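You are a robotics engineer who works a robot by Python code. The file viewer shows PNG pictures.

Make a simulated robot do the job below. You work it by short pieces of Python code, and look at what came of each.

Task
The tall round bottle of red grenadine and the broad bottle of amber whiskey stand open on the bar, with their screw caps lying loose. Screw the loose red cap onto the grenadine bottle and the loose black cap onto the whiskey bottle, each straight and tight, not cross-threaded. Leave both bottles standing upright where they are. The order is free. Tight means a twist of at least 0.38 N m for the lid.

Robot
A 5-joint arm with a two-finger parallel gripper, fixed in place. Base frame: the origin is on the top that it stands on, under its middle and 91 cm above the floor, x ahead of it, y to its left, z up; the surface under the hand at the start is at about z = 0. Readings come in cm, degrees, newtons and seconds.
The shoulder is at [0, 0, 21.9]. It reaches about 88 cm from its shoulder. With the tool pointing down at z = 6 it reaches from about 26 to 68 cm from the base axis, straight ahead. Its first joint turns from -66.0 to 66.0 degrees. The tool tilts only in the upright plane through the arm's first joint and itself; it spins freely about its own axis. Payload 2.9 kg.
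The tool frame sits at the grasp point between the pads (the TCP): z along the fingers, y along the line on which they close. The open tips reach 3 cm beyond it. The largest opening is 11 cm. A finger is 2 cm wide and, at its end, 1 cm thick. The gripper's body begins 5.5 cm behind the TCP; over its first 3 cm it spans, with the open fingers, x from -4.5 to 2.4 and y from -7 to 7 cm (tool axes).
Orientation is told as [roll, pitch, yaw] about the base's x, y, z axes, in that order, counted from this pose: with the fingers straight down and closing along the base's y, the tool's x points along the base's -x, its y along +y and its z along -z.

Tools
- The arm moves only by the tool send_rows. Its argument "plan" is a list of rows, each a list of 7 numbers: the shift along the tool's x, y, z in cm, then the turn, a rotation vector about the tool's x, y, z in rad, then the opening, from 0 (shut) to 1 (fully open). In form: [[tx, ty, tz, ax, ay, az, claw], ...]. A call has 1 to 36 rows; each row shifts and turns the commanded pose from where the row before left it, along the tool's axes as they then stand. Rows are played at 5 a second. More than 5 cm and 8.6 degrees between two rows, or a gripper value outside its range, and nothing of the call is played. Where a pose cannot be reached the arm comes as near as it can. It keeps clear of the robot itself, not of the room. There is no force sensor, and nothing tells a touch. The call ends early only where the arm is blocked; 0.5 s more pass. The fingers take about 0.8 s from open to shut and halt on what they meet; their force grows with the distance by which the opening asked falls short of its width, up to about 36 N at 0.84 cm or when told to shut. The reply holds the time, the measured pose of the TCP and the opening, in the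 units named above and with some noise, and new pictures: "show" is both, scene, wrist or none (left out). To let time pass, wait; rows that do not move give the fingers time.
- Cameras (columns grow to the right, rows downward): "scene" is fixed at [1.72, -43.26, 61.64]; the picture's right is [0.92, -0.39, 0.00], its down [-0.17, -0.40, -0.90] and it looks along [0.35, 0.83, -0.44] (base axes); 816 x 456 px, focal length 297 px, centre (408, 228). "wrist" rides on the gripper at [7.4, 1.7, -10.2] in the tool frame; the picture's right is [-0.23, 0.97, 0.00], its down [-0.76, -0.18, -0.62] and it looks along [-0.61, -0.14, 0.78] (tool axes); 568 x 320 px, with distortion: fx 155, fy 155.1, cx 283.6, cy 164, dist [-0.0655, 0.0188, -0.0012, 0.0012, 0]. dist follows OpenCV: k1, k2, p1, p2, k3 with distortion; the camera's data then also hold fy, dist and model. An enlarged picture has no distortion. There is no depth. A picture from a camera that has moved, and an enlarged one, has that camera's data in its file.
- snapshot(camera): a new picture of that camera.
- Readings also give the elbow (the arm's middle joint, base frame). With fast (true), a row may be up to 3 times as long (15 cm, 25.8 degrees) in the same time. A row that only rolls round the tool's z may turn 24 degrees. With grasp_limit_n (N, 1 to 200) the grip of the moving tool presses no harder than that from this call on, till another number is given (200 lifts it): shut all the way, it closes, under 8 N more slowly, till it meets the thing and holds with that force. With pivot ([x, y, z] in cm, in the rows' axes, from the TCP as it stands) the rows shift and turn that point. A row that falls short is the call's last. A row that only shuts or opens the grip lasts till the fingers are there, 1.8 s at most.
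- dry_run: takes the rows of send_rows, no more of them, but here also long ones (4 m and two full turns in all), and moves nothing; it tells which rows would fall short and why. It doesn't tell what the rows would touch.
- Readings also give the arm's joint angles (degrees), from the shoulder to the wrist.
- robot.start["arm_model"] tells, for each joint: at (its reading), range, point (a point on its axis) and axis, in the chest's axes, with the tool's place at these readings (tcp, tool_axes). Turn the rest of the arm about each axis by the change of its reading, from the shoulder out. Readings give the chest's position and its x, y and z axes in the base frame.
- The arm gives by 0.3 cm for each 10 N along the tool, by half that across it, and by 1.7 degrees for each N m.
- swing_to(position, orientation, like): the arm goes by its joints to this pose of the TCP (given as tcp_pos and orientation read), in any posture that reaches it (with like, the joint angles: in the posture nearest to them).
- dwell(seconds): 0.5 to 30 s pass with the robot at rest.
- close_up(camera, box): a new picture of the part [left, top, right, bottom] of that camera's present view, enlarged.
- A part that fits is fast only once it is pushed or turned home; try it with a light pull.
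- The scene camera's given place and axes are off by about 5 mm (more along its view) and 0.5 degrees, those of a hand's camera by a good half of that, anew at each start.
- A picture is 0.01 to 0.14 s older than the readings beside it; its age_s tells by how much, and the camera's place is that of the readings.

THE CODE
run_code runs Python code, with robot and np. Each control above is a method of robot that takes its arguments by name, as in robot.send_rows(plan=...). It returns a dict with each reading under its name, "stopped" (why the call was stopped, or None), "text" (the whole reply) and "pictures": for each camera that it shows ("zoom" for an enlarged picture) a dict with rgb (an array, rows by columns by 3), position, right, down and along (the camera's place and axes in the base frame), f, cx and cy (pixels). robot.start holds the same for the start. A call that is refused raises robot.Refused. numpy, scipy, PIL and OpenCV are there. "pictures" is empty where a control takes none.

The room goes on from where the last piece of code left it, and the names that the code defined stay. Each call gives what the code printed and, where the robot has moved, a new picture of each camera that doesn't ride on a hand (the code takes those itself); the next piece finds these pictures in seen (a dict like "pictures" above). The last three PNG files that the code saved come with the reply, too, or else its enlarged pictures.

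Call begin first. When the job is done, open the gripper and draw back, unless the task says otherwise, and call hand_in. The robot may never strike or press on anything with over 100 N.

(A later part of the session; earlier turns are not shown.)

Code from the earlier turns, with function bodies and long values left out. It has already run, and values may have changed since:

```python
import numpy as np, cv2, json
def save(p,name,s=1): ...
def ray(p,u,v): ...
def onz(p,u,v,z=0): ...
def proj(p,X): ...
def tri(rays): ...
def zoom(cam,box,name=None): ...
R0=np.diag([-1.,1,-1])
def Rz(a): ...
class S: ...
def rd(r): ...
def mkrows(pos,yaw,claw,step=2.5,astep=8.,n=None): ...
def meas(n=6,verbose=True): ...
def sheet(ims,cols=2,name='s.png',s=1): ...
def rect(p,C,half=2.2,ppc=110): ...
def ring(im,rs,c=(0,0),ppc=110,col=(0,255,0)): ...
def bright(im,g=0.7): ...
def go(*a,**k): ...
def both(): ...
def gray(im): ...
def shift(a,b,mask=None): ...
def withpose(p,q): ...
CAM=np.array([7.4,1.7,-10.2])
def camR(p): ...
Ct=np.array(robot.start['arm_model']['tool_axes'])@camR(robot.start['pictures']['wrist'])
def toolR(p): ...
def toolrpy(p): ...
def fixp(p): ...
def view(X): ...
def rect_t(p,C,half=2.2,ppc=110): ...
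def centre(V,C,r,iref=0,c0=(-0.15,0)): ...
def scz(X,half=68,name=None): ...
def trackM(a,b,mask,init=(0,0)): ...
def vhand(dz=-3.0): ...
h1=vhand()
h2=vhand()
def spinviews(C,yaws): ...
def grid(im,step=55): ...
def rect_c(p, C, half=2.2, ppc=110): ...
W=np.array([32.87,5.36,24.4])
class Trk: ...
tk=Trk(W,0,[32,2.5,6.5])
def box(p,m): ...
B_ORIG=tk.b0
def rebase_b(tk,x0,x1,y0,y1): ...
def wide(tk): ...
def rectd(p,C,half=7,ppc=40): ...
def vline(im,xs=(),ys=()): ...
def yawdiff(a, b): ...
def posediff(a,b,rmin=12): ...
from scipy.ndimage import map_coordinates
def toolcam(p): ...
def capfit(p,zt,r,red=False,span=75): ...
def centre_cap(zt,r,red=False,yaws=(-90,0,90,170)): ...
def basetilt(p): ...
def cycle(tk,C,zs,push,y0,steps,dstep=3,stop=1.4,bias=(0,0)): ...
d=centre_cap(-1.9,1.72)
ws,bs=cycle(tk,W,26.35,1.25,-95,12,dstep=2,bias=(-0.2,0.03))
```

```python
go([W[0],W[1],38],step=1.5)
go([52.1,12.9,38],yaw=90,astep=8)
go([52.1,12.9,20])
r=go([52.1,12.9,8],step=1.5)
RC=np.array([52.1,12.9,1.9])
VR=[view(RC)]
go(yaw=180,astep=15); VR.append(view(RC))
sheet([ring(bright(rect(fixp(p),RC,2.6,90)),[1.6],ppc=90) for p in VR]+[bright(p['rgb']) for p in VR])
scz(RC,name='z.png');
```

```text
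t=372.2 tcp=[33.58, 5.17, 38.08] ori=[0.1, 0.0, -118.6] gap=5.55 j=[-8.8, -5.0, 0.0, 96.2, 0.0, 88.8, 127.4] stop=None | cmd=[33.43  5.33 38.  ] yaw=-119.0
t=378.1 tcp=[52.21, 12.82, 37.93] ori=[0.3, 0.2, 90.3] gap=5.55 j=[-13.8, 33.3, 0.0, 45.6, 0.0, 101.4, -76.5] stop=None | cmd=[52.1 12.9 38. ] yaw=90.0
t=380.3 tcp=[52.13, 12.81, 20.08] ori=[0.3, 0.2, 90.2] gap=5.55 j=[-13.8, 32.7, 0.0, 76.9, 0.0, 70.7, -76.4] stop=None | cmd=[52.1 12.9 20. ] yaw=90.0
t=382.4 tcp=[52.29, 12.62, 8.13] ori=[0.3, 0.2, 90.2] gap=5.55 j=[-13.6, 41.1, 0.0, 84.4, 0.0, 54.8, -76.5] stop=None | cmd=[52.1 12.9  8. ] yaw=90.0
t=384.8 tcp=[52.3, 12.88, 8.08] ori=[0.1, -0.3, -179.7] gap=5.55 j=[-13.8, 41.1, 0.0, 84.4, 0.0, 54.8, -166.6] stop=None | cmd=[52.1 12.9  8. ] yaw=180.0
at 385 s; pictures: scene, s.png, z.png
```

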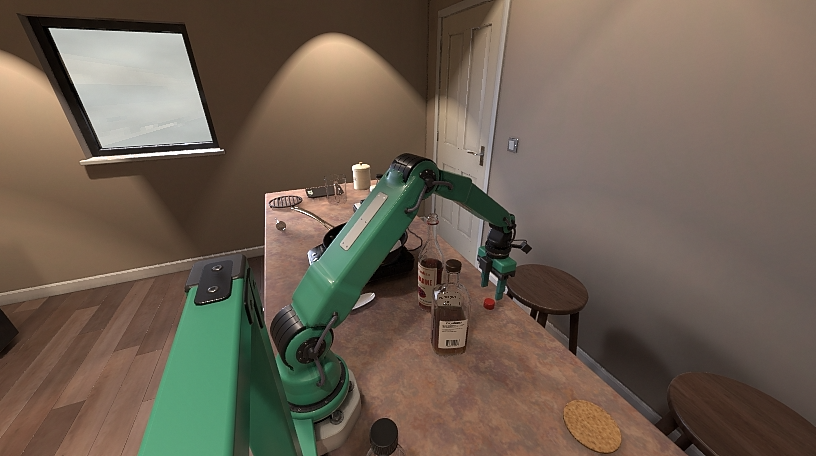

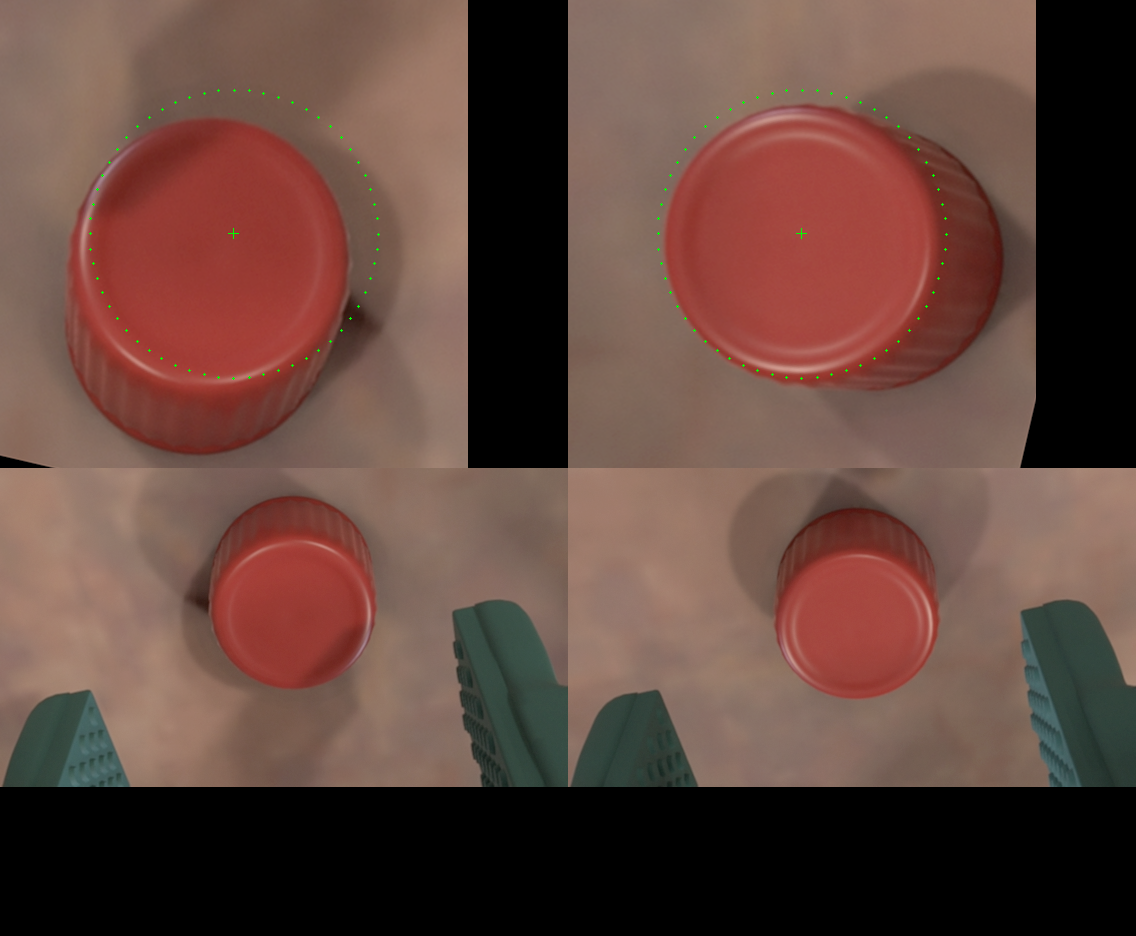

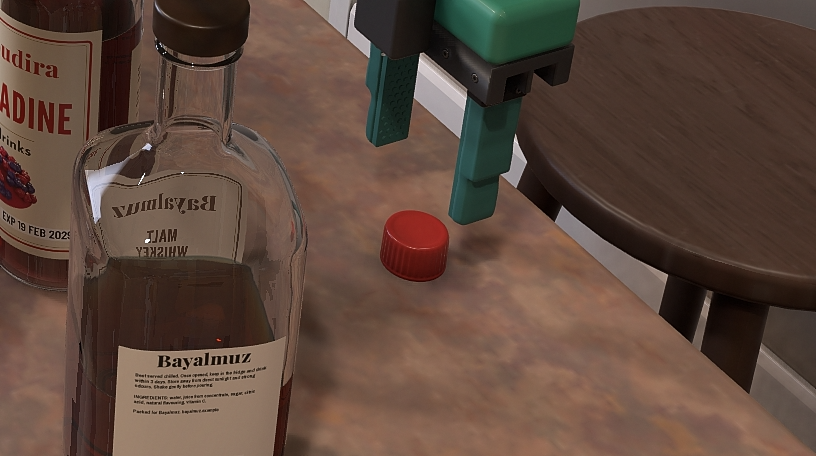

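```python
RC=np.array([51.95,12.85,2.2])
go([RC[0],RC[1],6],yaw=175,step=1)
go([RC[0],RC[1],3.35],step=0.6,hold=1)
c0=scz(RC); p0=vhand()
go(claw=0.0,hold=3,grasp_limit_n=8); p1=vhand()
go(claw=0.5,hold=2)
go(yaw=85,astep=15); p2=vhand()
go(claw=0.0,hold=3,grasp_limit_n=8); p3=vhand(); c1=scz(RC)
sheet([bright(p['rgb']) for p in (p0,p1,p2,p3)]); sheet([c['rgb'][50:350,250:600] for c in (c0,c1)],2,'z.png',1.6)
for p in (p0,p1,p2,p3): print(basetilt(p),capfit(p,-1.3,1.5,True))
```

```text
t=386.5 tcp=[52.15, 12.7, 6.14] ori=[0.0, -0.2, 175.3] gap=5.55 j=[-13.8, 42.7, 0.0, 85.5, 0.0, 52.1, -161.5] stop=None | cmd=[51.95 12.85  6.  ] yaw=175.0
t=387.9 tcp=[52.09, 12.82, 3.44] ori=[0.0, -0.3, 175.3] gap=5.55 j=[-13.7, 45.2, 0.0, 85.9, 0.0, 49.2, -161.6] stop=None | cmd=[51.95 12.85  3.35] yaw=175.0
t=391.3 tcp=[52.09, 12.82, 3.43] ori=[0.0, -0.3, 175.3] gap=3.2 j=[-13.7, 45.2, 0.0, 85.9, 0.0, 49.2, -161.6] stop=None | cmd=[51.95 12.85  3.35] yaw=175.0
t=393.1 tcp=[52.09, 12.82, 3.43] ori=[0.0, -0.3, 175.3] gap=5.49 j=[-13.7, 45.2, 0.0, 85.9, 0.0, 49.2, -161.6] stop=None | cmd=[51.95 12.85  3.35] yaw=175.0
t=394.9 tcp=[52.13, 12.73, 3.41] ori=[0.2, 0.1, 85.2] gap=5.49 j=[-13.8, 45.3, 0.0, 86.0, 0.0, 48.8, -71.4] stop=None | cmd=[51.95 12.85  3.35] yaw=85.0
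t=398.2 tcp=[52.13, 12.73, 3.41] ori=[0.2, 0.0, 85.1] gap=3.2 j=[-13.8, 45.3, 0.0, 86.0, 0.0, 48.9, -71.5] stop=None | cmd=[51.95 12.85  3.35] yaw=85.0
[-0.28 -0.1 ] (array([-3.00000000e-01,  5.62050406e-16]), np.float32(0.97689825))
[-0.29 -0.1 ] (array([-3.00000000e-01,  5.62050406e-16]), np.float32(0.99316806))
[-0.06  0.04] (array([-0.37,  0.05]), np.float32(0.9818933))
[-0.06  0.04] (array([-0.35, -0.04]), np.float32(0.9813181))
at 399 s; pictures: scene, s.png, z.png
```

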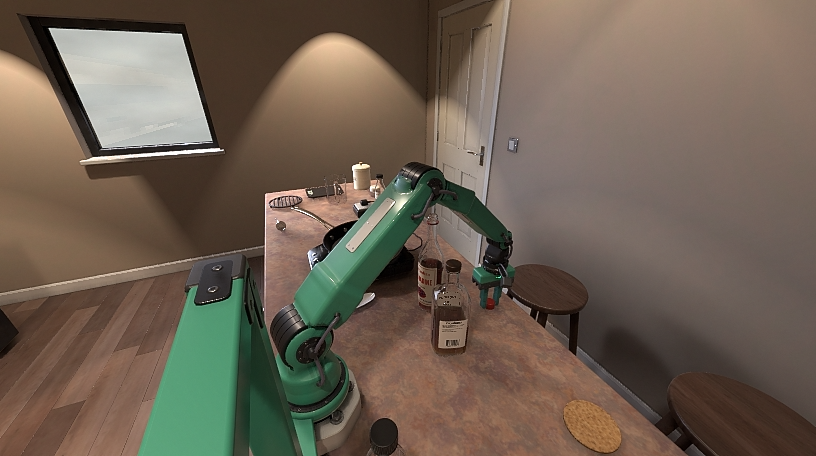

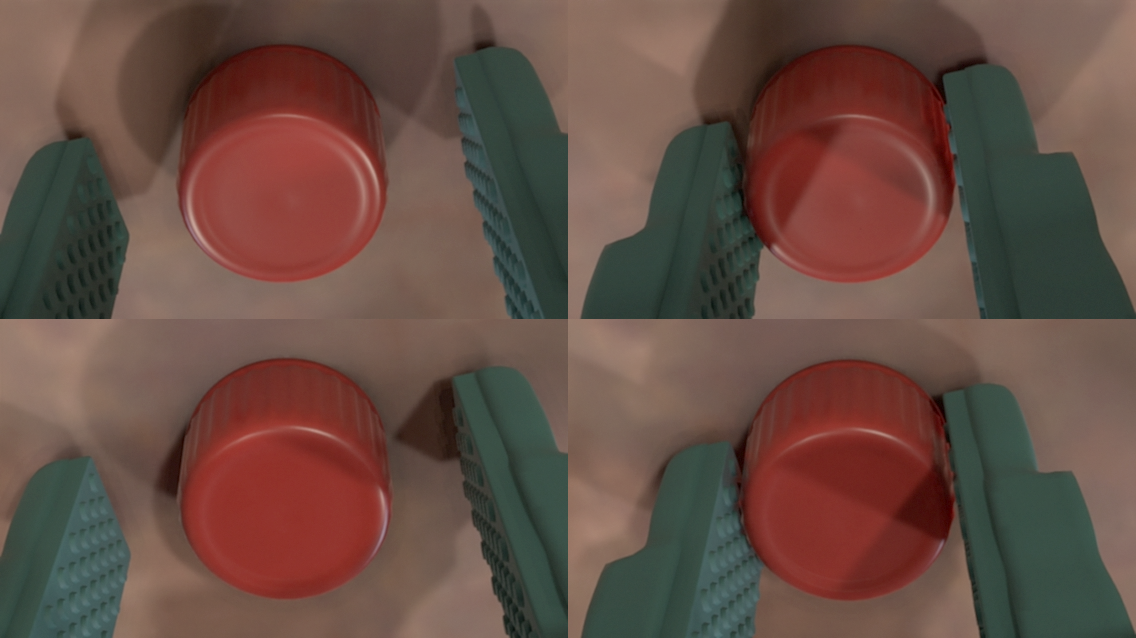

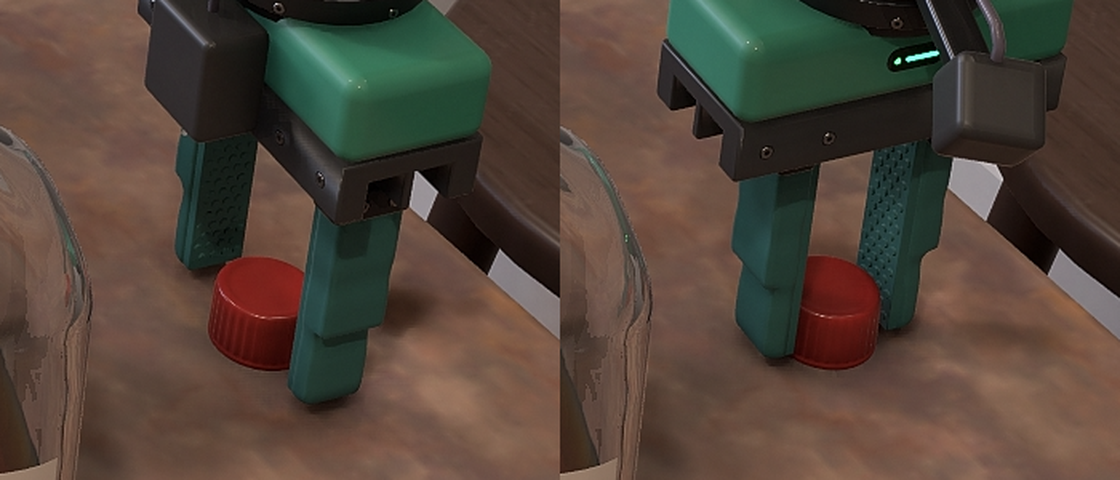

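```python
go(claw=0.0,hold=3,grasp_limit_n=200); r0=vhand()
go([RC[0],RC[1],6],step=1)
go([RC[0],RC[1],39])
G=np.array([35.86,20.83,30.0])
go([G[0],G[1],39])
go([G[0],G[1],35.5],step=1); r1=vhand()
print(capfit(r0,-1.3,1.5,True),capfit(r1,-1.3,1.5,True))
V=spinviews(G,(0,-90,90,180))
sheet([grid(bright(rect_c(p,G,2.6))) for p in V])
sheet([p['sc']['rgb'][100:400,280:560] for p in V],4,'z.png',1.3)
for p in V: print(basetilt(p))
```

```text
t=399.7 tcp=[52.13, 12.73, 3.41] ori=[0.2, 0.0, 85.1] gap=3.14 j=[-13.8, 45.3, 0.0, 86.0, 0.0, 48.9, -71.5] stop=None | cmd=[51.95 12.85  3.35] yaw=85.0
t=401.4 tcp=[52.1, 12.82, 5.99] ori=[0.2, 0.0, 85.1] gap=3.14 j=[-13.8, 42.6, 0.0, 85.7, 0.0, 51.8, -71.5] stop=None | cmd=[51.95 12.85  6.  ] yaw=85.0
t=404.7 tcp=[51.9, 12.79, 39.04] ori=[0.2, 0.0, 85.1] gap=3.14 j=[-13.8, 33.0, 0.0, 44.2, 0.0, 102.9, -71.4] stop=None | cmd=[51.95 12.85 39.  ] yaw=85.0
t=406.8 tcp=[35.85, 20.52, 39.17] ori=[0.2, 0.1, 85.1] gap=3.14 j=[-30.0, 7.8, 0.0, 80.4, 0.0, 91.9, -55.2] stop=None | cmd=[35.86 20.83 39.  ] yaw=85.0
t=408.1 tcp=[35.89, 20.54, 35.63] ori=[0.2, 0.1, 85.1] gap=3.14 j=[-29.9, 7.5, 0.0, 86.7, 0.0, 85.9, -55.4] stop=None | cmd=[35.86 20.83 35.5 ] yaw=85.0
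(array([-0.35, -0.04]), np.float32(0.98448247)) (array([-0.29,  0.05]), np.float32(0.99527776))
[-0.12 -0.11]
[-0.14 -0.01]
[-0.08 -0.02]
[-0.09 -0.1 ]
at 419 s; pictures: scene, s.png, z.png
```

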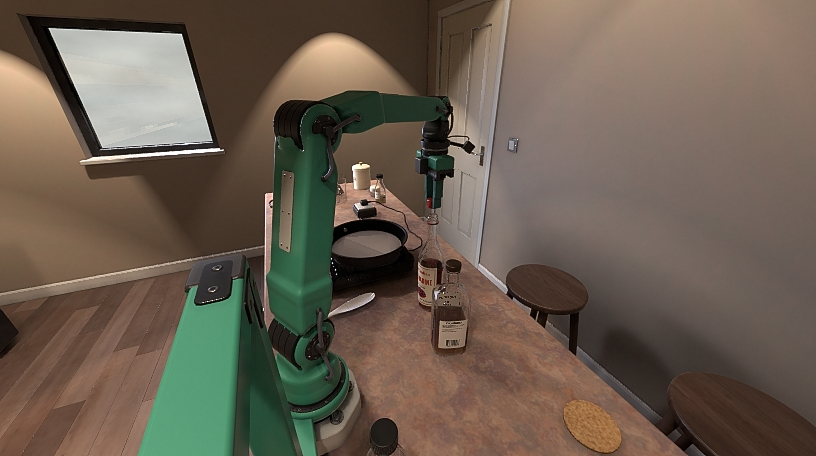

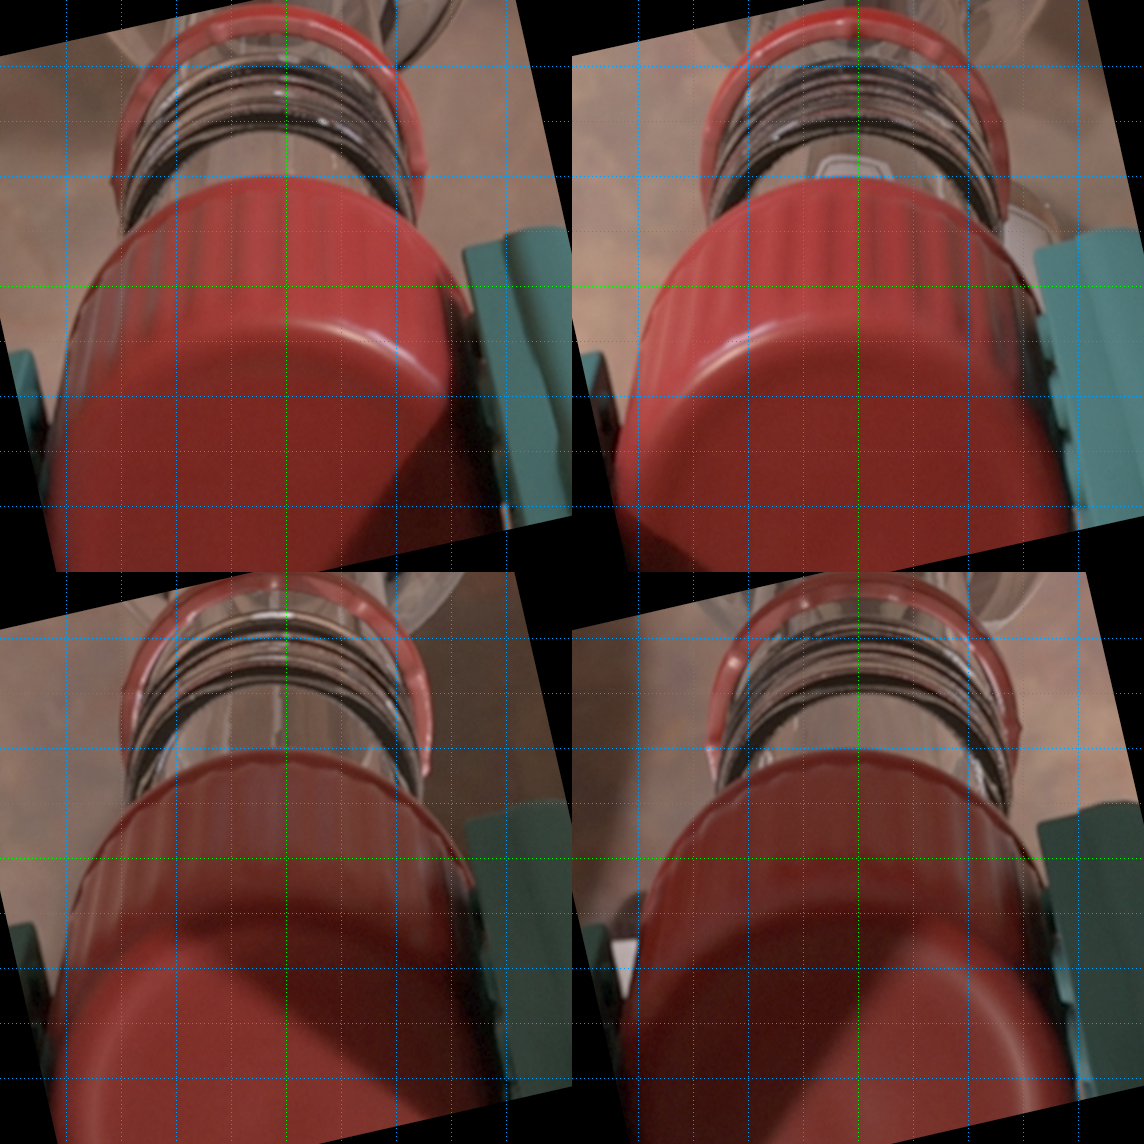

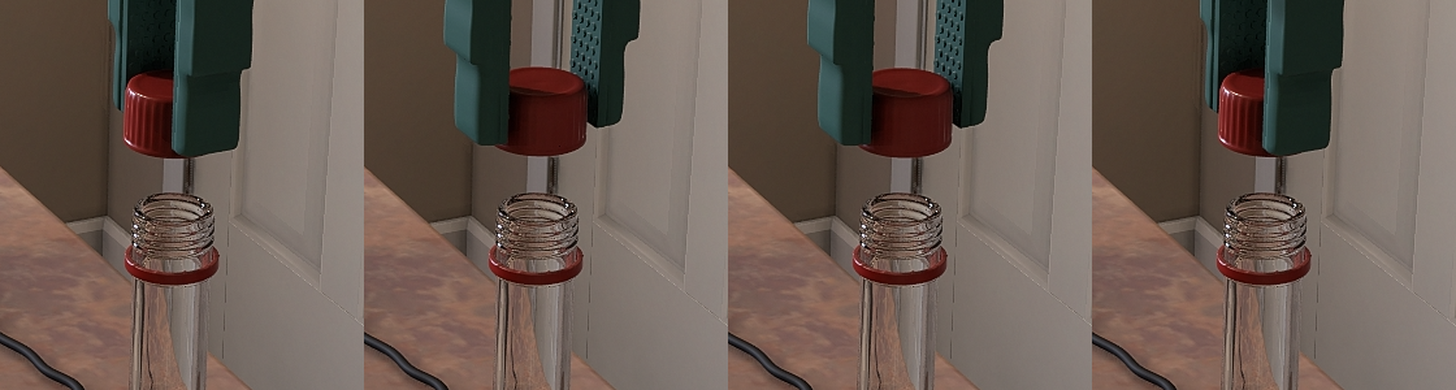

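```python
G=np.array([35.87,20.76,30.0])
go([G[0],G[1],34.0],yaw=195,step=0.5,hold=2)
tg=Trk(G,0,[34.5,17.8,10])
tg.mb[:]=0; tg.mb[170:300,355:405]=255
G_ORIG=tg.b0
tg()
ims=[]
for z_ in list(np.arange(33.5,32.4,-0.25))+list(np.arange(32.35,31.0,-0.15)):
    r=go([G[0],G[1],z_],hold=1,verbose=False); tg(r); ims.append(tg.n['rgb'][130:380,300:520])
    if tg.z-z_>0.14 or not np.abs(tg.db).max()<3: break
sheet(ims[-8:],4,s=1.5); sheet([box(tg.h0,tg.mh),box(tg.b0,tg.mb)],1,'z.png'); save(tg.p,'w.png',1.5)
```

```text
t=420.4 tcp=[35.91, 20.53, 34.07] ori=[0.0, -0.3, -165.1] gap=3.14 j=[-29.7, 7.6, 0.0, 88.9, 0.0, 83.6, -165.2] stop=None | cmd=[35.87 20.76 34.  ] yaw=195.0
 cmd z=34.00 yaw=195.0 | z=34.00 lag=-0.00 lat=-0.00 | rp=(+0.14,-0.19) dyaw=-0.00 | bottle px [-0. -0.]
 cmd z=33.50 yaw=195.0 | z=33.70 lag=+0.20 lat=-0.03 | rp=(+0.14,-0.11) dyaw=+0.04 | bottle px [-0. -0.] | read [36.0, 20.7, 33.79] gap 3.14
at 422 s; pictures: scene, s.png, z.png, w.png
```

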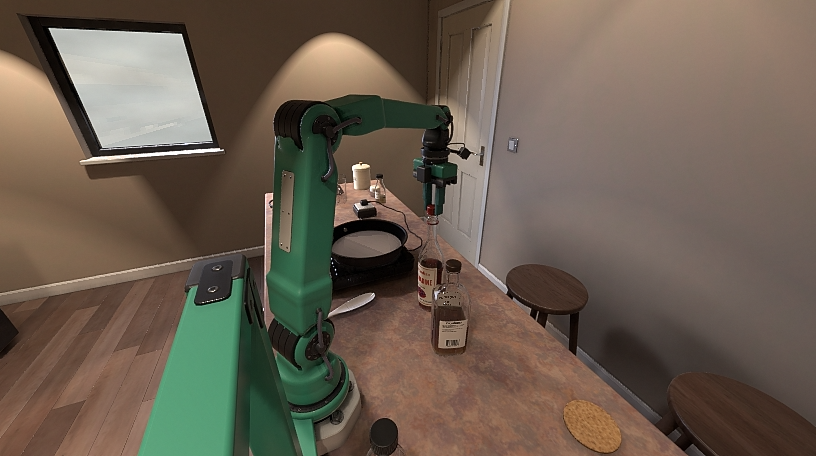

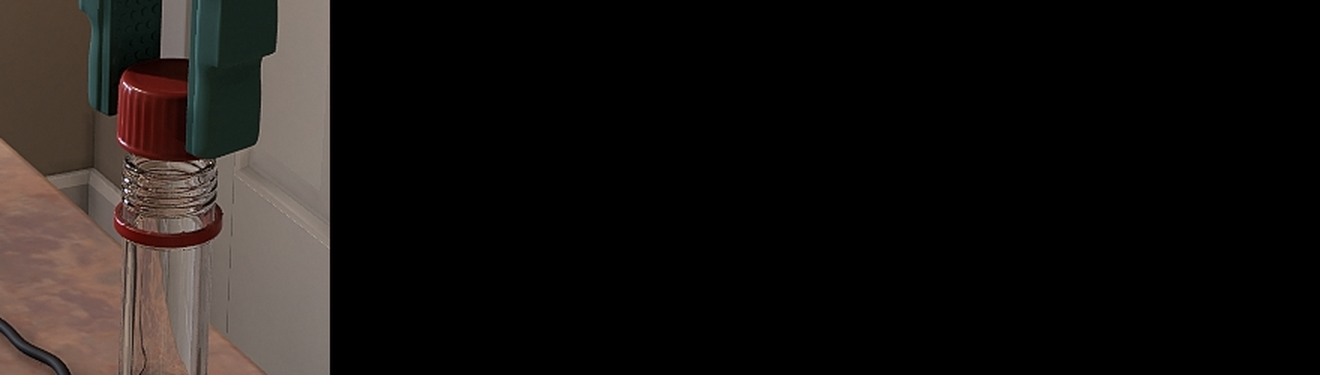

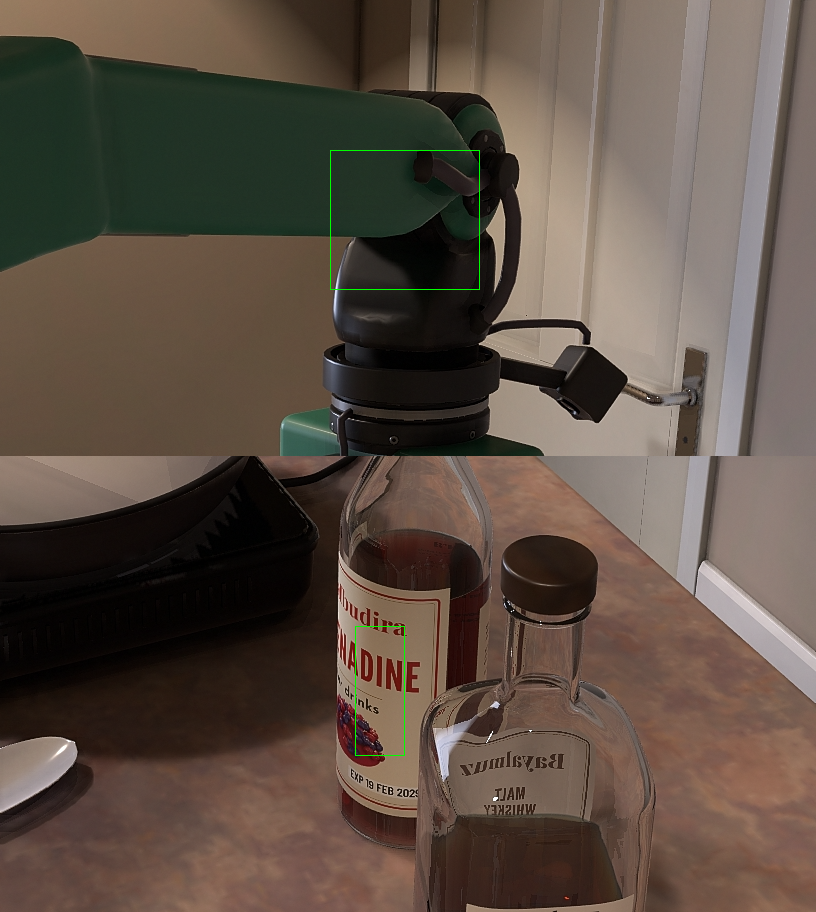

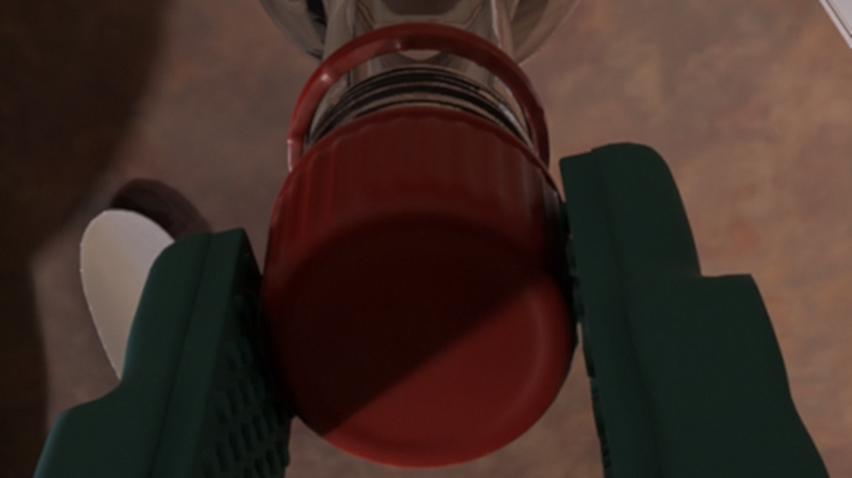

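```python
ims=[]
for z_ in list(np.arange(33.35,31.0,-0.15)):
    zp=tg.z
    r=go([G[0],G[1],z_],hold=1,verbose=False); tg(r); ims.append(tg.n['rgb'][130:380,300:520])
    if (tg.z-z_>0.2 and zp-tg.z<0.04) or not np.abs(tg.db).max()<3: break
sheet(ims[-8:],4,s=1.5); save(tg.p,'w.png',1.5)
```

```text
cmd z=33.35 yaw=195.0 | z=33.52 lag=+0.17 lat=-0.03 | rp=(-0.08,-0.07) dyaw=-0.07 | bottle px [-0. -0.] | read [36.1, 20.5, 33.72] gap 3.14
 cmd z=33.20 yaw=195.0 | z=33.34 lag=+0.14 lat=-0.04 | rp=(+0.13,-0.15) dyaw=-0.05 | bottle px [-0. -0.] | read [36.01, 20.53, 33.49] gap 3.14
 cmd z=33.05 yaw=195.0 | z=33.15 lag=+0.10 lat=-0.04 | rp=(+0.04,-0.05) dyaw=+0.09 | bottle px [-0.  0.] | read [36.01, 20.56, 33.16] gap 3.14
 cmd z=32.90 yaw=195.0 | z=33.06 lag=+0.16 lat=-0.04 | rp=(+0.12,-0.01) dyaw=+0.05 | bottle px [-0.  0.] | read [36.06, 20.64, 33.12] gap 3.14
 cmd z=32.75 yaw=195.0 | z=32.86 lag=+0.11 lat=-0.04 | rp=(+0.08,-0.13) dyaw=+0.00 | bottle px [-0.  0.] | read [36.05, 20.55, 32.98] gap 3.14
 cmd z=32.60 yaw=195.0 | z=32.74 lag=+0.14 lat=-0.05 | rp=(+0.08,-0.15) dyaw=+0.09 | bottle px [-0. -0.] | read [35.97, 20.61, 32.81] gap 3.14
 cmd z=32.45 yaw=195.0 | z=32.58 lag=+0.13 lat=-0.05 | rp=(+0.03,-0.28) dyaw=+0.09 | bottle px [-0. -0.] | read [36.11, 20.61, 32.64] gap 3.14
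 cmd z=32.30 yaw=195.0 | z=32.45 lag=+0.15 lat=-0.05 | rp=(+0.00,-0.15) dyaw=-0.02 | bottle px [ 0. -0.] | read [35.96, 20.66, 32.51] gap 3.14
 cmd z=32.15 yaw=195.0 | z=32.28 lag=+0.13 lat=-0.06 | rp=(+0.19,-0.14) dyaw=+0.07 | bottle px [-0. -0.] | read [36.03, 20.5, 32.25] gap 3.14
 cmd z=32.00 yaw=195.0 | z=32.16 lag=+0.16 lat=-0.06 | rp=(+0.07,-0.14) dyaw=+0.01 | bottle px [-0. -0.] | read [36.05, 20.58, 32.2] gap 3.14
 cmd z=31.85 yaw=195.0 | z=31.76 lag=-0.09 lat=+0.05 | rp=(+0.06,-0.26) dyaw=-0.01 | bottle px [ 0.2 -0.5] | read [36.09, 20.67, 32.0] gap 3.14
 cmd z=31.70 yaw=195.0 | z=31.63 lag=-0.07 lat=+0.02 | rp=(+0.08,-0.24) dyaw=+0.01 | bottle px [ 0.1 -0.8] | read [36.08, 20.67, 31.9] gap 3.14
 cmd z=31.55 yaw=195.0 | z=31.62 lag=+0.07 lat=+0.01 | rp=(+0.06,-0.18) dyaw=+0.01 | bottle px [ 0.  -0.6] | read [36.06, 20.65, 31.9] gap 3.14
 cmd z=31.40 yaw=195.0 | z=31.61 lag=+0.21 lat=+0.00 | rp=(+0.04,-0.07) dyaw=+0.05 | bottle px [ 0.  -0.5] | read [36.04, 20.64, 31.9] gap 3.14
at 438 s; pictures: scene, s.png, w.png
```

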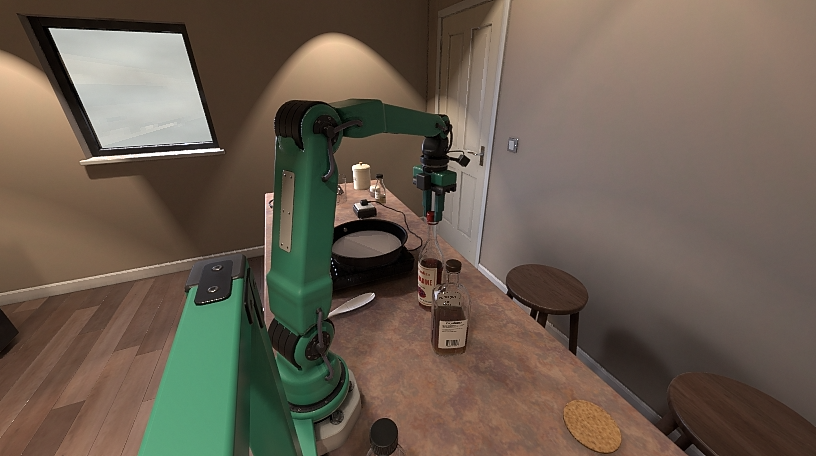

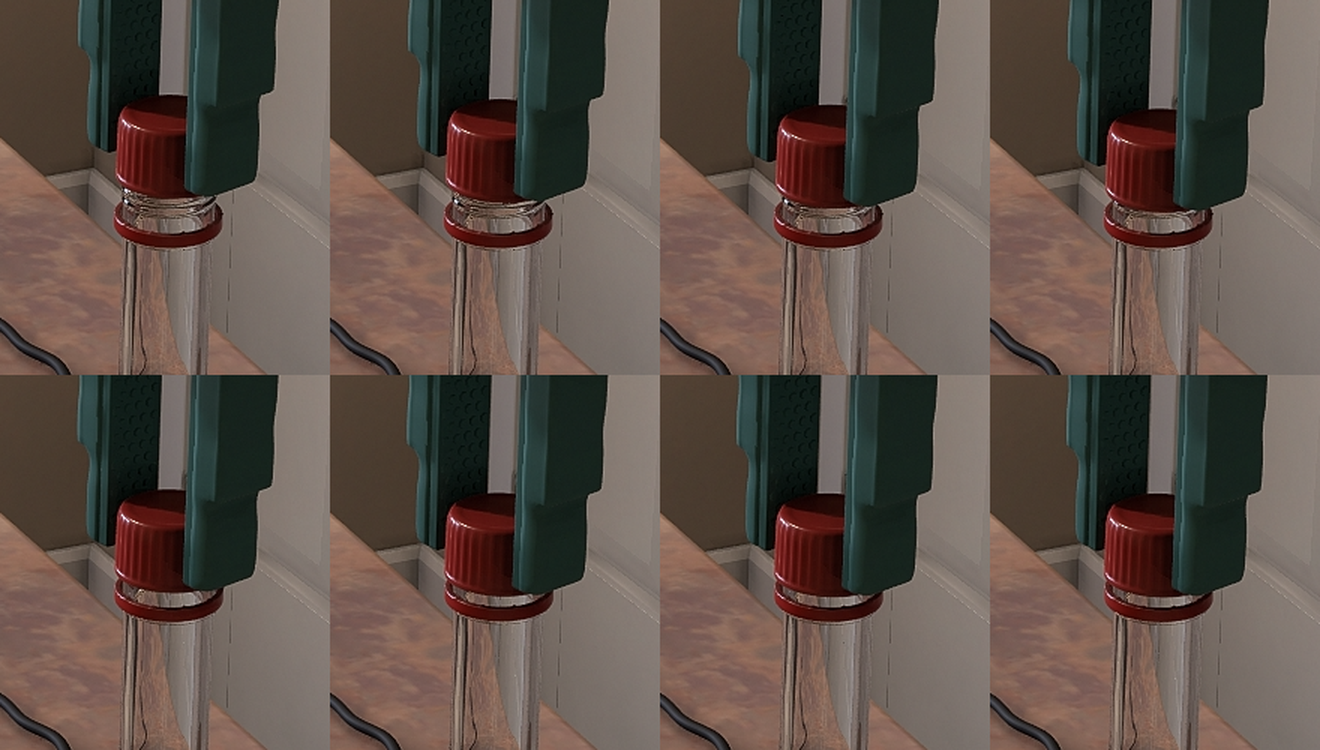

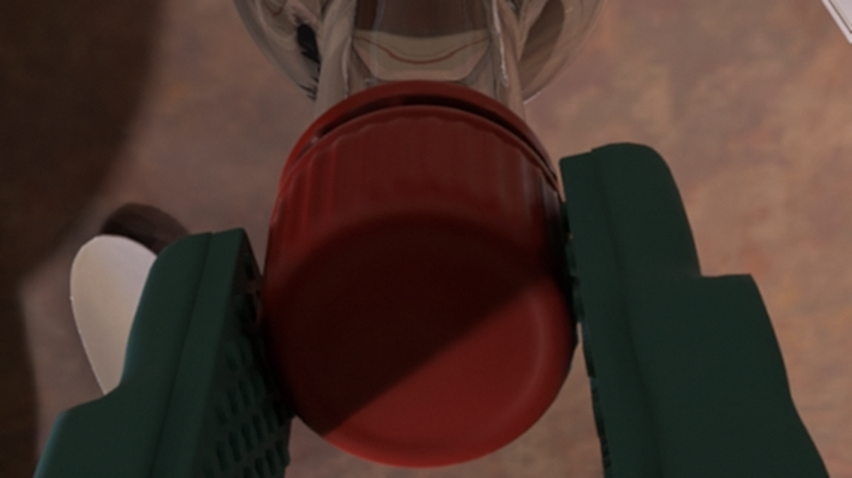

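```python
def rebase_h(t,z,x0,x1,y0,y1):
    t.h0=scz(t.H); t.z0=z; t.last=np.zeros(2); t.mh=np.zeros((456,816),np.uint8); t.mh[y0:y1,x0:x1]=255
rebase_h(tg,31.7,405,530,140,360)
tg()
ims=[]
yaw=195
while yaw>-120:
    yaw-=30 if yaw>0 else 12
    r=go([G[0],G[1],tg.z-0.03-0.22],yaw=yaw,astep=6,hold=1,verbose=False); tg(r); ims.append(np.hstack([tg.n['rgb'][80:400,320:500],tg.b['rgb'][80:400,325:505]]))
    if not np.abs(tg.db).max()<3: break
sheet(ims[-12:],4); save(box(tg.h0,tg.mh),'z.png')
```

```text
cmd z=31.40 yaw=195.0 | z=31.70 lag=+0.30 lat=-0.00 | rp=(+0.04,-0.07) dyaw=+0.05 | bottle px [-0.1 -0.4]
 cmd z=31.45 yaw=165.0 | z=31.66 lag=+0.21 lat=-0.04 | rp=(-0.01,-0.01) dyaw=+0.34 | bottle px [-0.1 -0.2] | read [35.9, 20.57, 31.97] gap 3.14
 cmd z=31.41 yaw=135.0 | z=31.63 lag=+0.22 lat=-0.04 | rp=(+0.03,-0.08) dyaw=+0.31 | bottle px [-0.2 -0.2] | read [35.91, 20.6, 31.94] gap 3.14
 cmd z=31.38 yaw=105.0 | z=31.60 lag=+0.22 lat=-0.04 | rp=(-0.01,+0.05) dyaw=+0.10 | bottle px [-0.2 -0.2] | read [36.02, 20.65, 31.8] gap 3.14
 cmd z=31.35 yaw=75.0 | z=31.56 lag=+0.22 lat=-0.02 | rp=(-0.02,-0.03) dyaw=+0.37 | bottle px [-0.2 -0.2] | read [36.05, 20.65, 31.77] gap 3.14
 cmd z=31.31 yaw=45.0 | z=31.53 lag=+0.22 lat=-0.07 | rp=(-0.01,-0.18) dyaw=+0.53 | bottle px [-0.8 -0.4] | read [36.02, 20.68, 31.7] gap 3.14
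 cmd z=31.28 yaw=15.0 | z=31.48 lag=+0.20 lat=-0.02 | rp=(+0.22,-0.29) dyaw=+0.56 | bottle px [-0.4 -0.1] | read [36.03, 20.61, 31.64] gap 3.14
 cmd z=31.23 yaw=-15.0 | z=31.44 lag=+0.21 lat=-0.01 | rp=(+0.41,-0.29) dyaw=+0.61 | bottle px [-0.5 -0.1] | read [36.05, 20.58, 31.6] gap 3.14
 cmd z=31.19 yaw=-27.0 | z=31.43 lag=+0.24 lat=-0.04 | rp=(+0.32,-0.15) dyaw=+0.56 | bottle px [-0.8 -0.4] | read [36.03, 20.61, 31.59] gap 3.14
 cmd z=31.18 yaw=-39.0 | z=31.42 lag=+0.25 lat=-0.04 | rp=(+0.11,+0.00) dyaw=+0.44 | bottle px [-1.  -0.4] | read [35.93, 20.57, 31.55] gap 3.14
 cmd z=31.17 yaw=-51.0 | z=31.43 lag=+0.26 lat=+0.00 | rp=(-0.23,-0.00) dyaw=+0.75 | bottle px [-1.6 -0.4] | read [35.9, 20.56, 31.54] gap 3.14
 cmd z=31.18 yaw=-63.0 | z=31.43 lag=+0.25 lat=-0.07 | rp=(-0.17,+0.01) dyaw=+0.29 | bottle px [0.8 0.3] | read [35.97, 20.61, 31.57] gap 3.14
 cmd z=31.18 yaw=-75.0 | z=31.43 lag=+0.26 lat=-0.03 | rp=(-0.26,-0.13) dyaw=+0.49 | bottle px [-0.8 -0.9] | read [36.0, 20.63, 31.57] gap 3.14
 cmd z=31.18 yaw=-87.0 | z=31.44 lag=+0.25 lat=-0.03 | rp=(-0.22,-0.13) dyaw=+0.85 | bottle px [nan nan] | read [36.01, 20.66, 31.57] gap 3.14
at 462 s; pictures: scene, s.png, z.png
```

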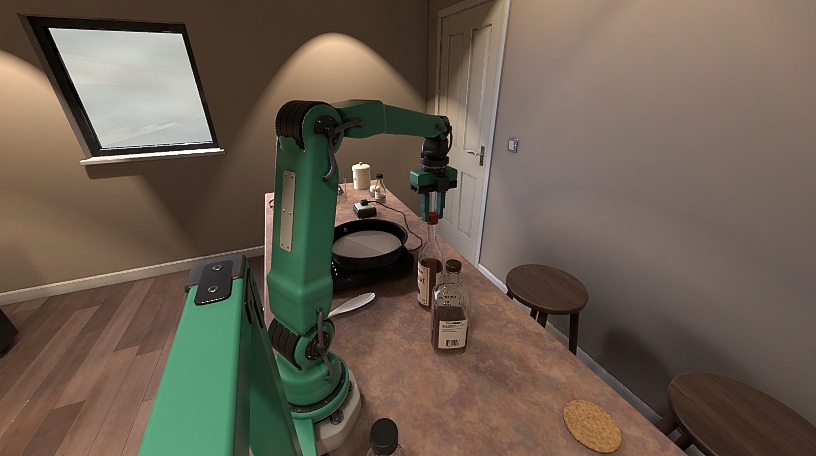

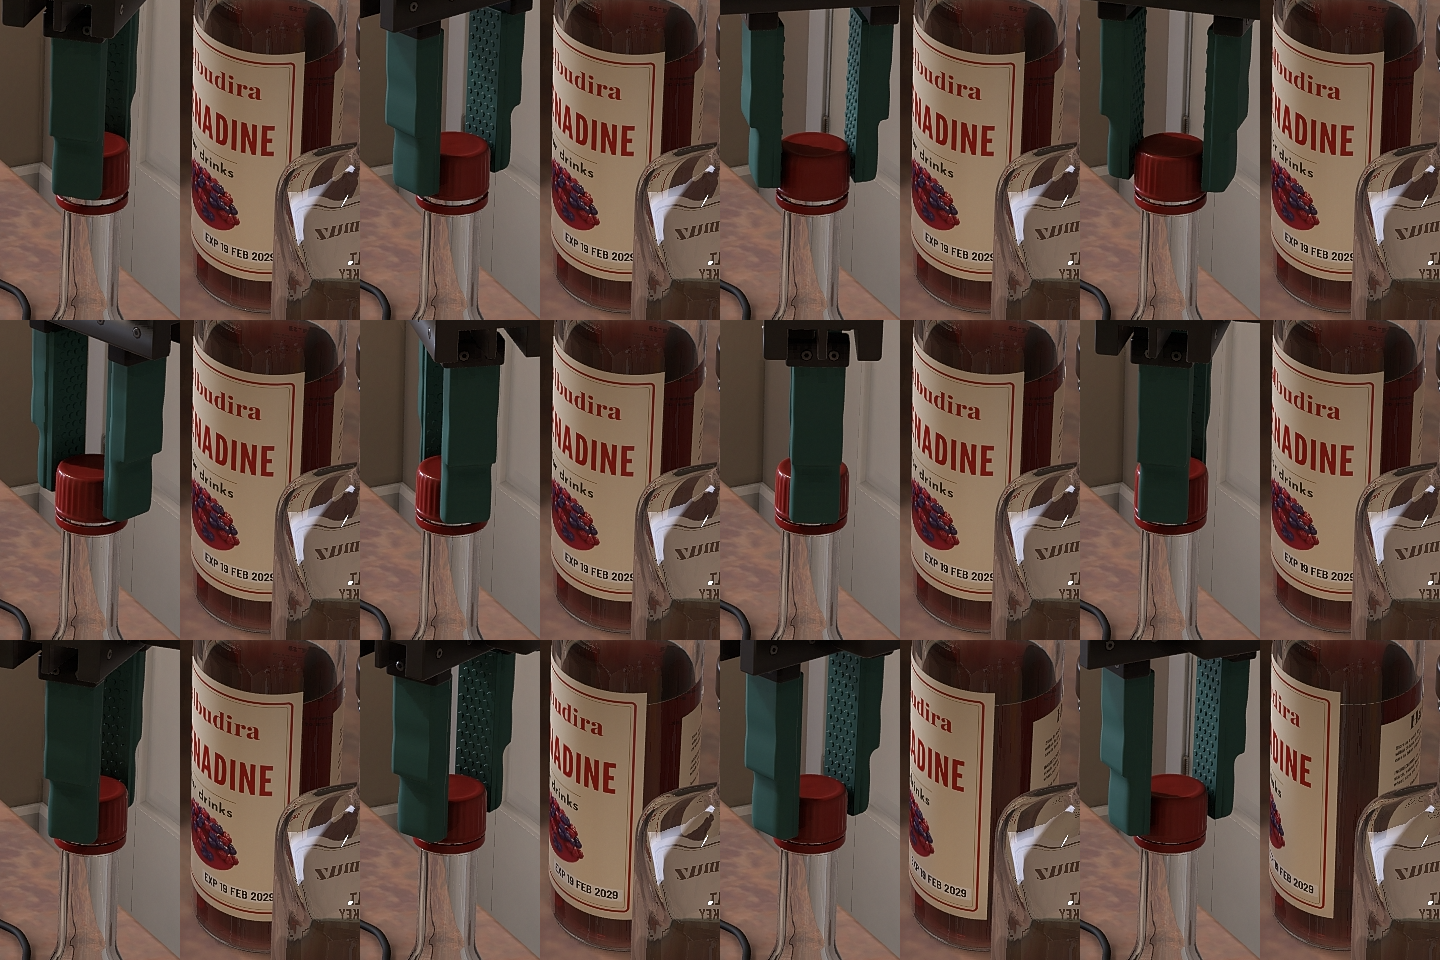

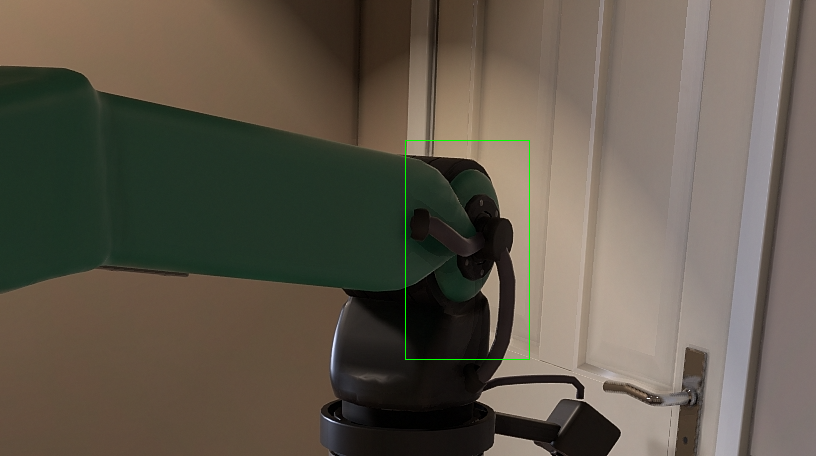

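```python
AX=np.array([35.89,20.62]); RB=3.72
def sil(p):
    c=np.r_[AX,10.]; d=c[:2]-p['position'][:2]; d/=np.linalg.norm(d); n=np.array([d[1],-d[0],0])
    return proj(p,[c-n*RB,c,c+n*RB])
print(sil(G_ORIG).round(1))
def unwrap(p,ppd=3):
    d=p['position'][:2]-AX; a0=np.arctan2(d[1],d[0])
    a=a0+np.radians(np.arange(-60*ppd,60*ppd)/ppd); z=np.arange(17.5,3,-0.04)
    A,Z=np.meshgrid(a,z)
    uv=proj(p,np.stack([AX[0]+RB*np.cos(A.ravel()),AX[1]+RB*np.sin(A.ravel()),Z.ravel()],1))-0.5
    return cv2.remap(p['rgb'],uv[:,0].reshape(A.shape).astype('f4'),uv[:,1].reshape(A.shape).astype('f4'),cv2.INTER_CUBIC)
def bturn(a,b,lo=-50,hi=8,ppd=3):
    # turn of the bottle from picture a to b (deg, counter-clockwise positive)
    f=lambda p:(lambda g:g-cv2.GaussianBlur(g,(0,0),8))(np.log(gray(unwrap(p))+15))[20:190]
    A,B=f(a),f(b); sc=[]
    ss=np.arange(lo*ppd,hi*ppd+1)
    for s in ss:
        x=A[:,max(0,-s):A.shape[1]-max(0,s)]; y=B[:,max(0,s):B.shape[1]-max(0,-s)]
        sc.append((x*y).sum()/np.sqrt((x*x).sum()*(y*y).sum()))
    i=int(np.argmax(sc)); return ss[i]/ppd,float(sc[i])
print(bturn(G_ORIG,tg.b))
sheet([unwrap(G_ORIG),unwrap(tg.b)])
```

```text
[[329.3 187.3]
 [405.  191.2]
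 [481.3 195.2]]
(np.float64(2.0), 0.1940576285123825)
at 462 s; pictures: s.png
```

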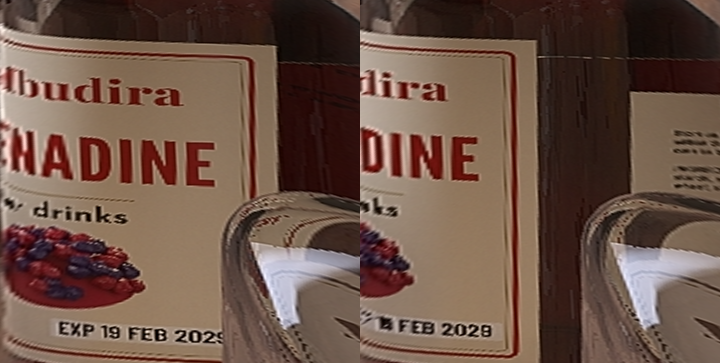

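```python
AX=np.array([35.89,20.62])+0.39*np.array([0.88,-0.47])
print(sil(G_ORIG).round(1),bturn(G_ORIG,tg.b))
sheet([unwrap(G_ORIG),unwrap(tg.b)],2,'z.png')
zs=31.44
for push in (0.6,1.1):
    r=go([G[0]-0.1*push*0.866,G[1]-0.1*push*0.5,zs-push],step=0.3,hold=1,verbose=False); tg(r); print('   lean',basetilt(tg.p))
b0=tg.b; y0=S.yaw; z1=tg.z; bs=[]
for i in range(10):
    r=go(yaw=S.yaw-2,astep=2,hold=1,verbose=False); tg(r); t,c=bturn(b0,tg.b,-30,5)
    print(f'   lean {basetilt(tg.p)} hand {S.yaw-y0} bottle {t:.1f} ({c:.2f}) rel {S.yaw-y0-t:.1f}')
    bs.append(np.hstack([tg.n['rgb'][80:400,320:500],tg.b['rgb'][80:400,325:505]]))
    if tg.dyaw>1.8 or tg.z<z1-0.15 or np.abs(basetilt(tg.p)).max()>0.9: break
sheet([bs[0],bs[len(bs)//2],bs[-1]],3); save(tg.p,'w.png')
```

```text
[[337.3 187.5]
 [413.  191.6]
 [489.3 195.8]] (np.float64(-32.666666666666664), 0.698180615901947)
 cmd z=30.84 yaw=-87.0 | z=31.42 lag=+0.58 lat=-0.05 | rp=(-0.02,-0.04) dyaw=+0.36 | bottle px [nan nan] | read [36.0, 20.63, 31.57] gap 3.14
   lean [-0.02 -0.04]
 cmd z=30.34 yaw=-87.0 | z=31.41 lag=+1.07 lat=-0.08 | rp=(+0.17,+0.01) dyaw=+0.31 | bottle px [nan nan] | read [36.0, 20.63, 31.56] gap 3.14
   lean [0.17 0.02]
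 cmd z=30.34 yaw=-89.0 | z=31.39 lag=+1.05 lat=-0.06 | rp=(+0.46,+0.24) dyaw=+0.47 | bottle px [nan nan] | read [35.98, 20.54, 31.53] gap 3.14
   lean [0.45 0.25] hand -2.0 bottle -0.3 (0.74) rel -1.7
 cmd z=30.34 yaw=-91.0 | z=31.38 lag=+1.04 lat=-0.05 | rp=(+0.42,+0.21) dyaw=+0.86 | bottle px [nan nan] | read [35.98, 20.49, 31.53] gap 3.14
   lean [0.42 0.21] hand -4.0 bottle -1.3 (0.58) rel -2.7
 cmd z=30.34 yaw=-93.0 | z=31.38 lag=+1.04 lat=-0.03 | rp=(+0.29,+0.15) dyaw=+0.92 | bottle px [nan nan] | read [36.01, 20.52, 31.53] gap 3.14
   lean [0.3  0.14] hand -6.0 bottle -1.3 (0.56) rel -4.7
 cmd z=30.34 yaw=-95.0 | z=31.38 lag=+1.04 lat=-0.04 | rp=(+0.40,+0.34) dyaw=+0.71 | bottle px [nan nan] | read [36.01, 20.51, 31.53] gap 3.14
   lean [0.43 0.31] hand -8.0 bottle -2.0 (0.57) rel -6.0
 cmd z=30.34 yaw=-97.0 | z=31.37 lag=+1.03 lat=-0.09 | rp=(+0.63,+0.35) dyaw=+0.68 | bottle px [nan nan] | read [35.98, 20.52, 31.53] gap 3.14
   lean [0.66 0.28] hand -10.0 bottle -4.0 (0.61) rel -6.0
 cmd z=30.34 yaw=-99.0 | z=31.37 lag=+1.03 lat=-0.11 | rp=(+0.67,+0.45) dyaw=+0.96 | bottle px [nan nan] | read [35.96, 20.53, 31.53] gap 3.14
   lean [0.72 0.35] hand -12.0 bottle -6.0 (0.64) rel -6.0
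 cmd z=30.34 yaw=-101.0 | z=31.37 lag=+1.03 lat=-0.13 | rp=(+0.68,+0.49) dyaw=+0.92 | bottle px [nan nan] | read [35.96, 20.55, 31.53] gap 3.17
   lean [0.76 0.36] hand -14.0 bottle -8.0 (0.65) rel -6.0
 cmd z=30.34 yaw=-103.0 | z=31.37 lag=+1.03 lat=-0.15 | rp=(+0.65,+0.61) dyaw=+1.02 | bottle px [nan nan] | read [35.95, 20.57, 31.53] gap 3.17
   lean [0.76 0.46] hand -16.0 bottle -10.0 (0.65) rel -6.0
 cmd z=30.34 yaw=-105.0 | z=31.36 lag=+1.02 lat=-0.16 | rp=(+0.63,+0.47) dyaw=+0.91 | bottle px [nan nan] | read [35.94, 20.54, 31.53] gap 3.17
   lean [0.73 0.31] hand -18.0 bottle -12.0 (0.56) rel -6.0
 cmd z=30.34 yaw=-107.0 | z=31.36 lag=+1.02 lat=-0.16 | rp=(+0.60,+0.57) dyaw=+0.96 | bottle px [nan nan] | read [35.95, 20.56, 31.53] gap 3.17
   lean [0.74 0.39] hand -20.0 bottle -13.7 (0.56) rel -6.3
at 477 s; pictures: scene, z.png, s.png, w.png
```

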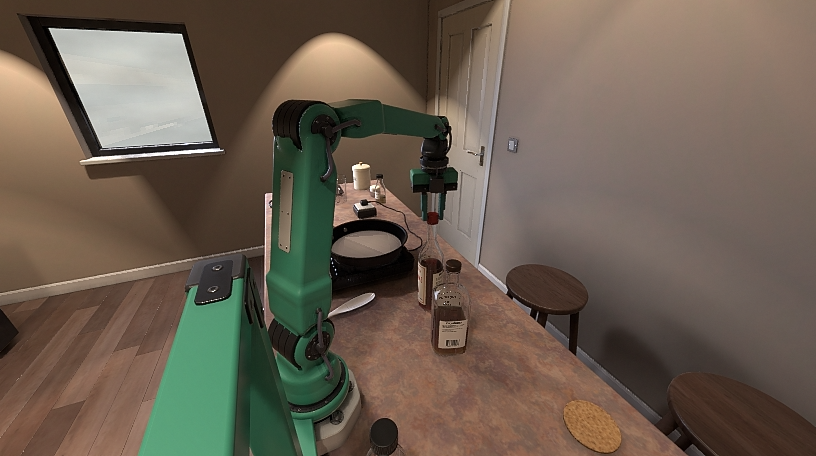

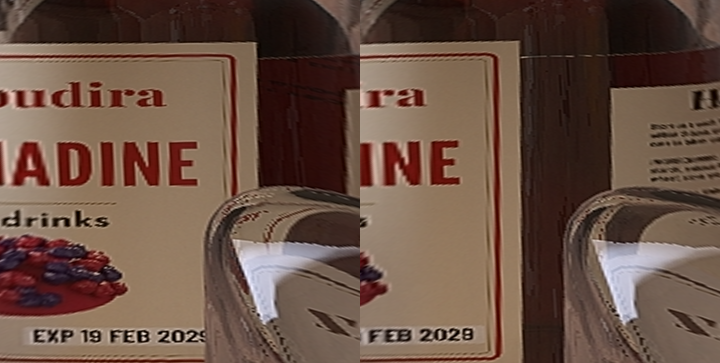

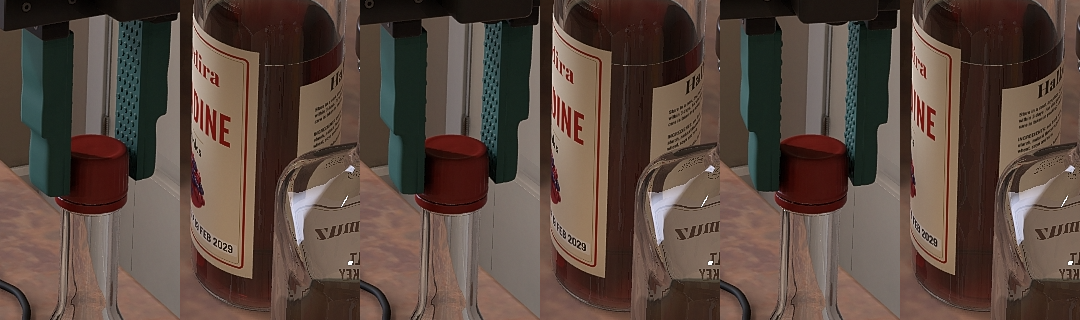

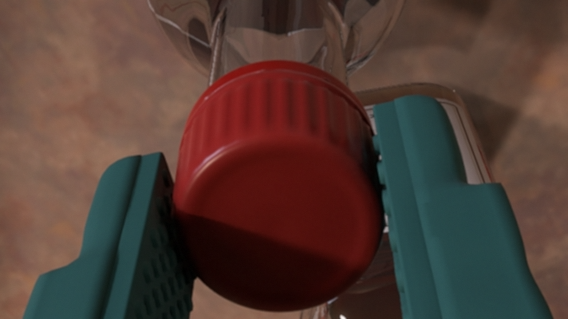

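```python
def wideg():
    robot.dwell(seconds=0.5)
    z=zoom('wrist',[284-95,30,284+95,137]); z['cmd']=(S.pos.copy(),S.yaw); return z
wl=wideg(); bl=tg.b; nl=tg.n
go([G[0],G[1],31.42],step=0.4,hold=1,verbose=False)
r=go(claw=0.5,hold=2,verbose=False); tg(r); wu=wideg()
print(posediff(wl,wu),basetilt(wl),basetilt(wu),bturn(bl,tg.b,-5,5))
m=np.zeros((456,816),np.uint8); m[300:385,335:410]=255; print('base shift px',trackM(bl,tg.b,m))
m=np.zeros((456,816),np.uint8); m[300:390,370:440]=255; print('neck shift px',trackM(nl,tg.n,m))
d=centre_cap(-1.3,1.5,True,(-90,0,90,180))
sheet([wl,wu,bl['rgb'][60:379+20,150:718],tg.b['rgb'][60:379+20,150:718]])
```

```text
cmd z=31.42 yaw=-107.0 | z=31.22 lag=-0.20 lat=-0.01 | rp=(+0.02,+0.02) dyaw=+0.05 | bottle px [nan nan] | read [36.05, 20.72, 31.39] gap 5.54
(array([-0.42,  0.72, -0.8 ,  0.01, -0.07, -0.15]), 0.12) [0.79 0.41] [0.03 0.01] (np.float64(-0.6666666666666666), 0.865101158618927)
base shift px [-0.51451695 -0.78358114]
neck shift px [ 0.08386774 -0.46054107]
offset [0.045 0.103] const [-0.197  0.005] res [-0.01 -0.03  0.01  0.04 -0.02 -0.04  0.02  0.03]
at 489 s; pictures: scene, s.png
```

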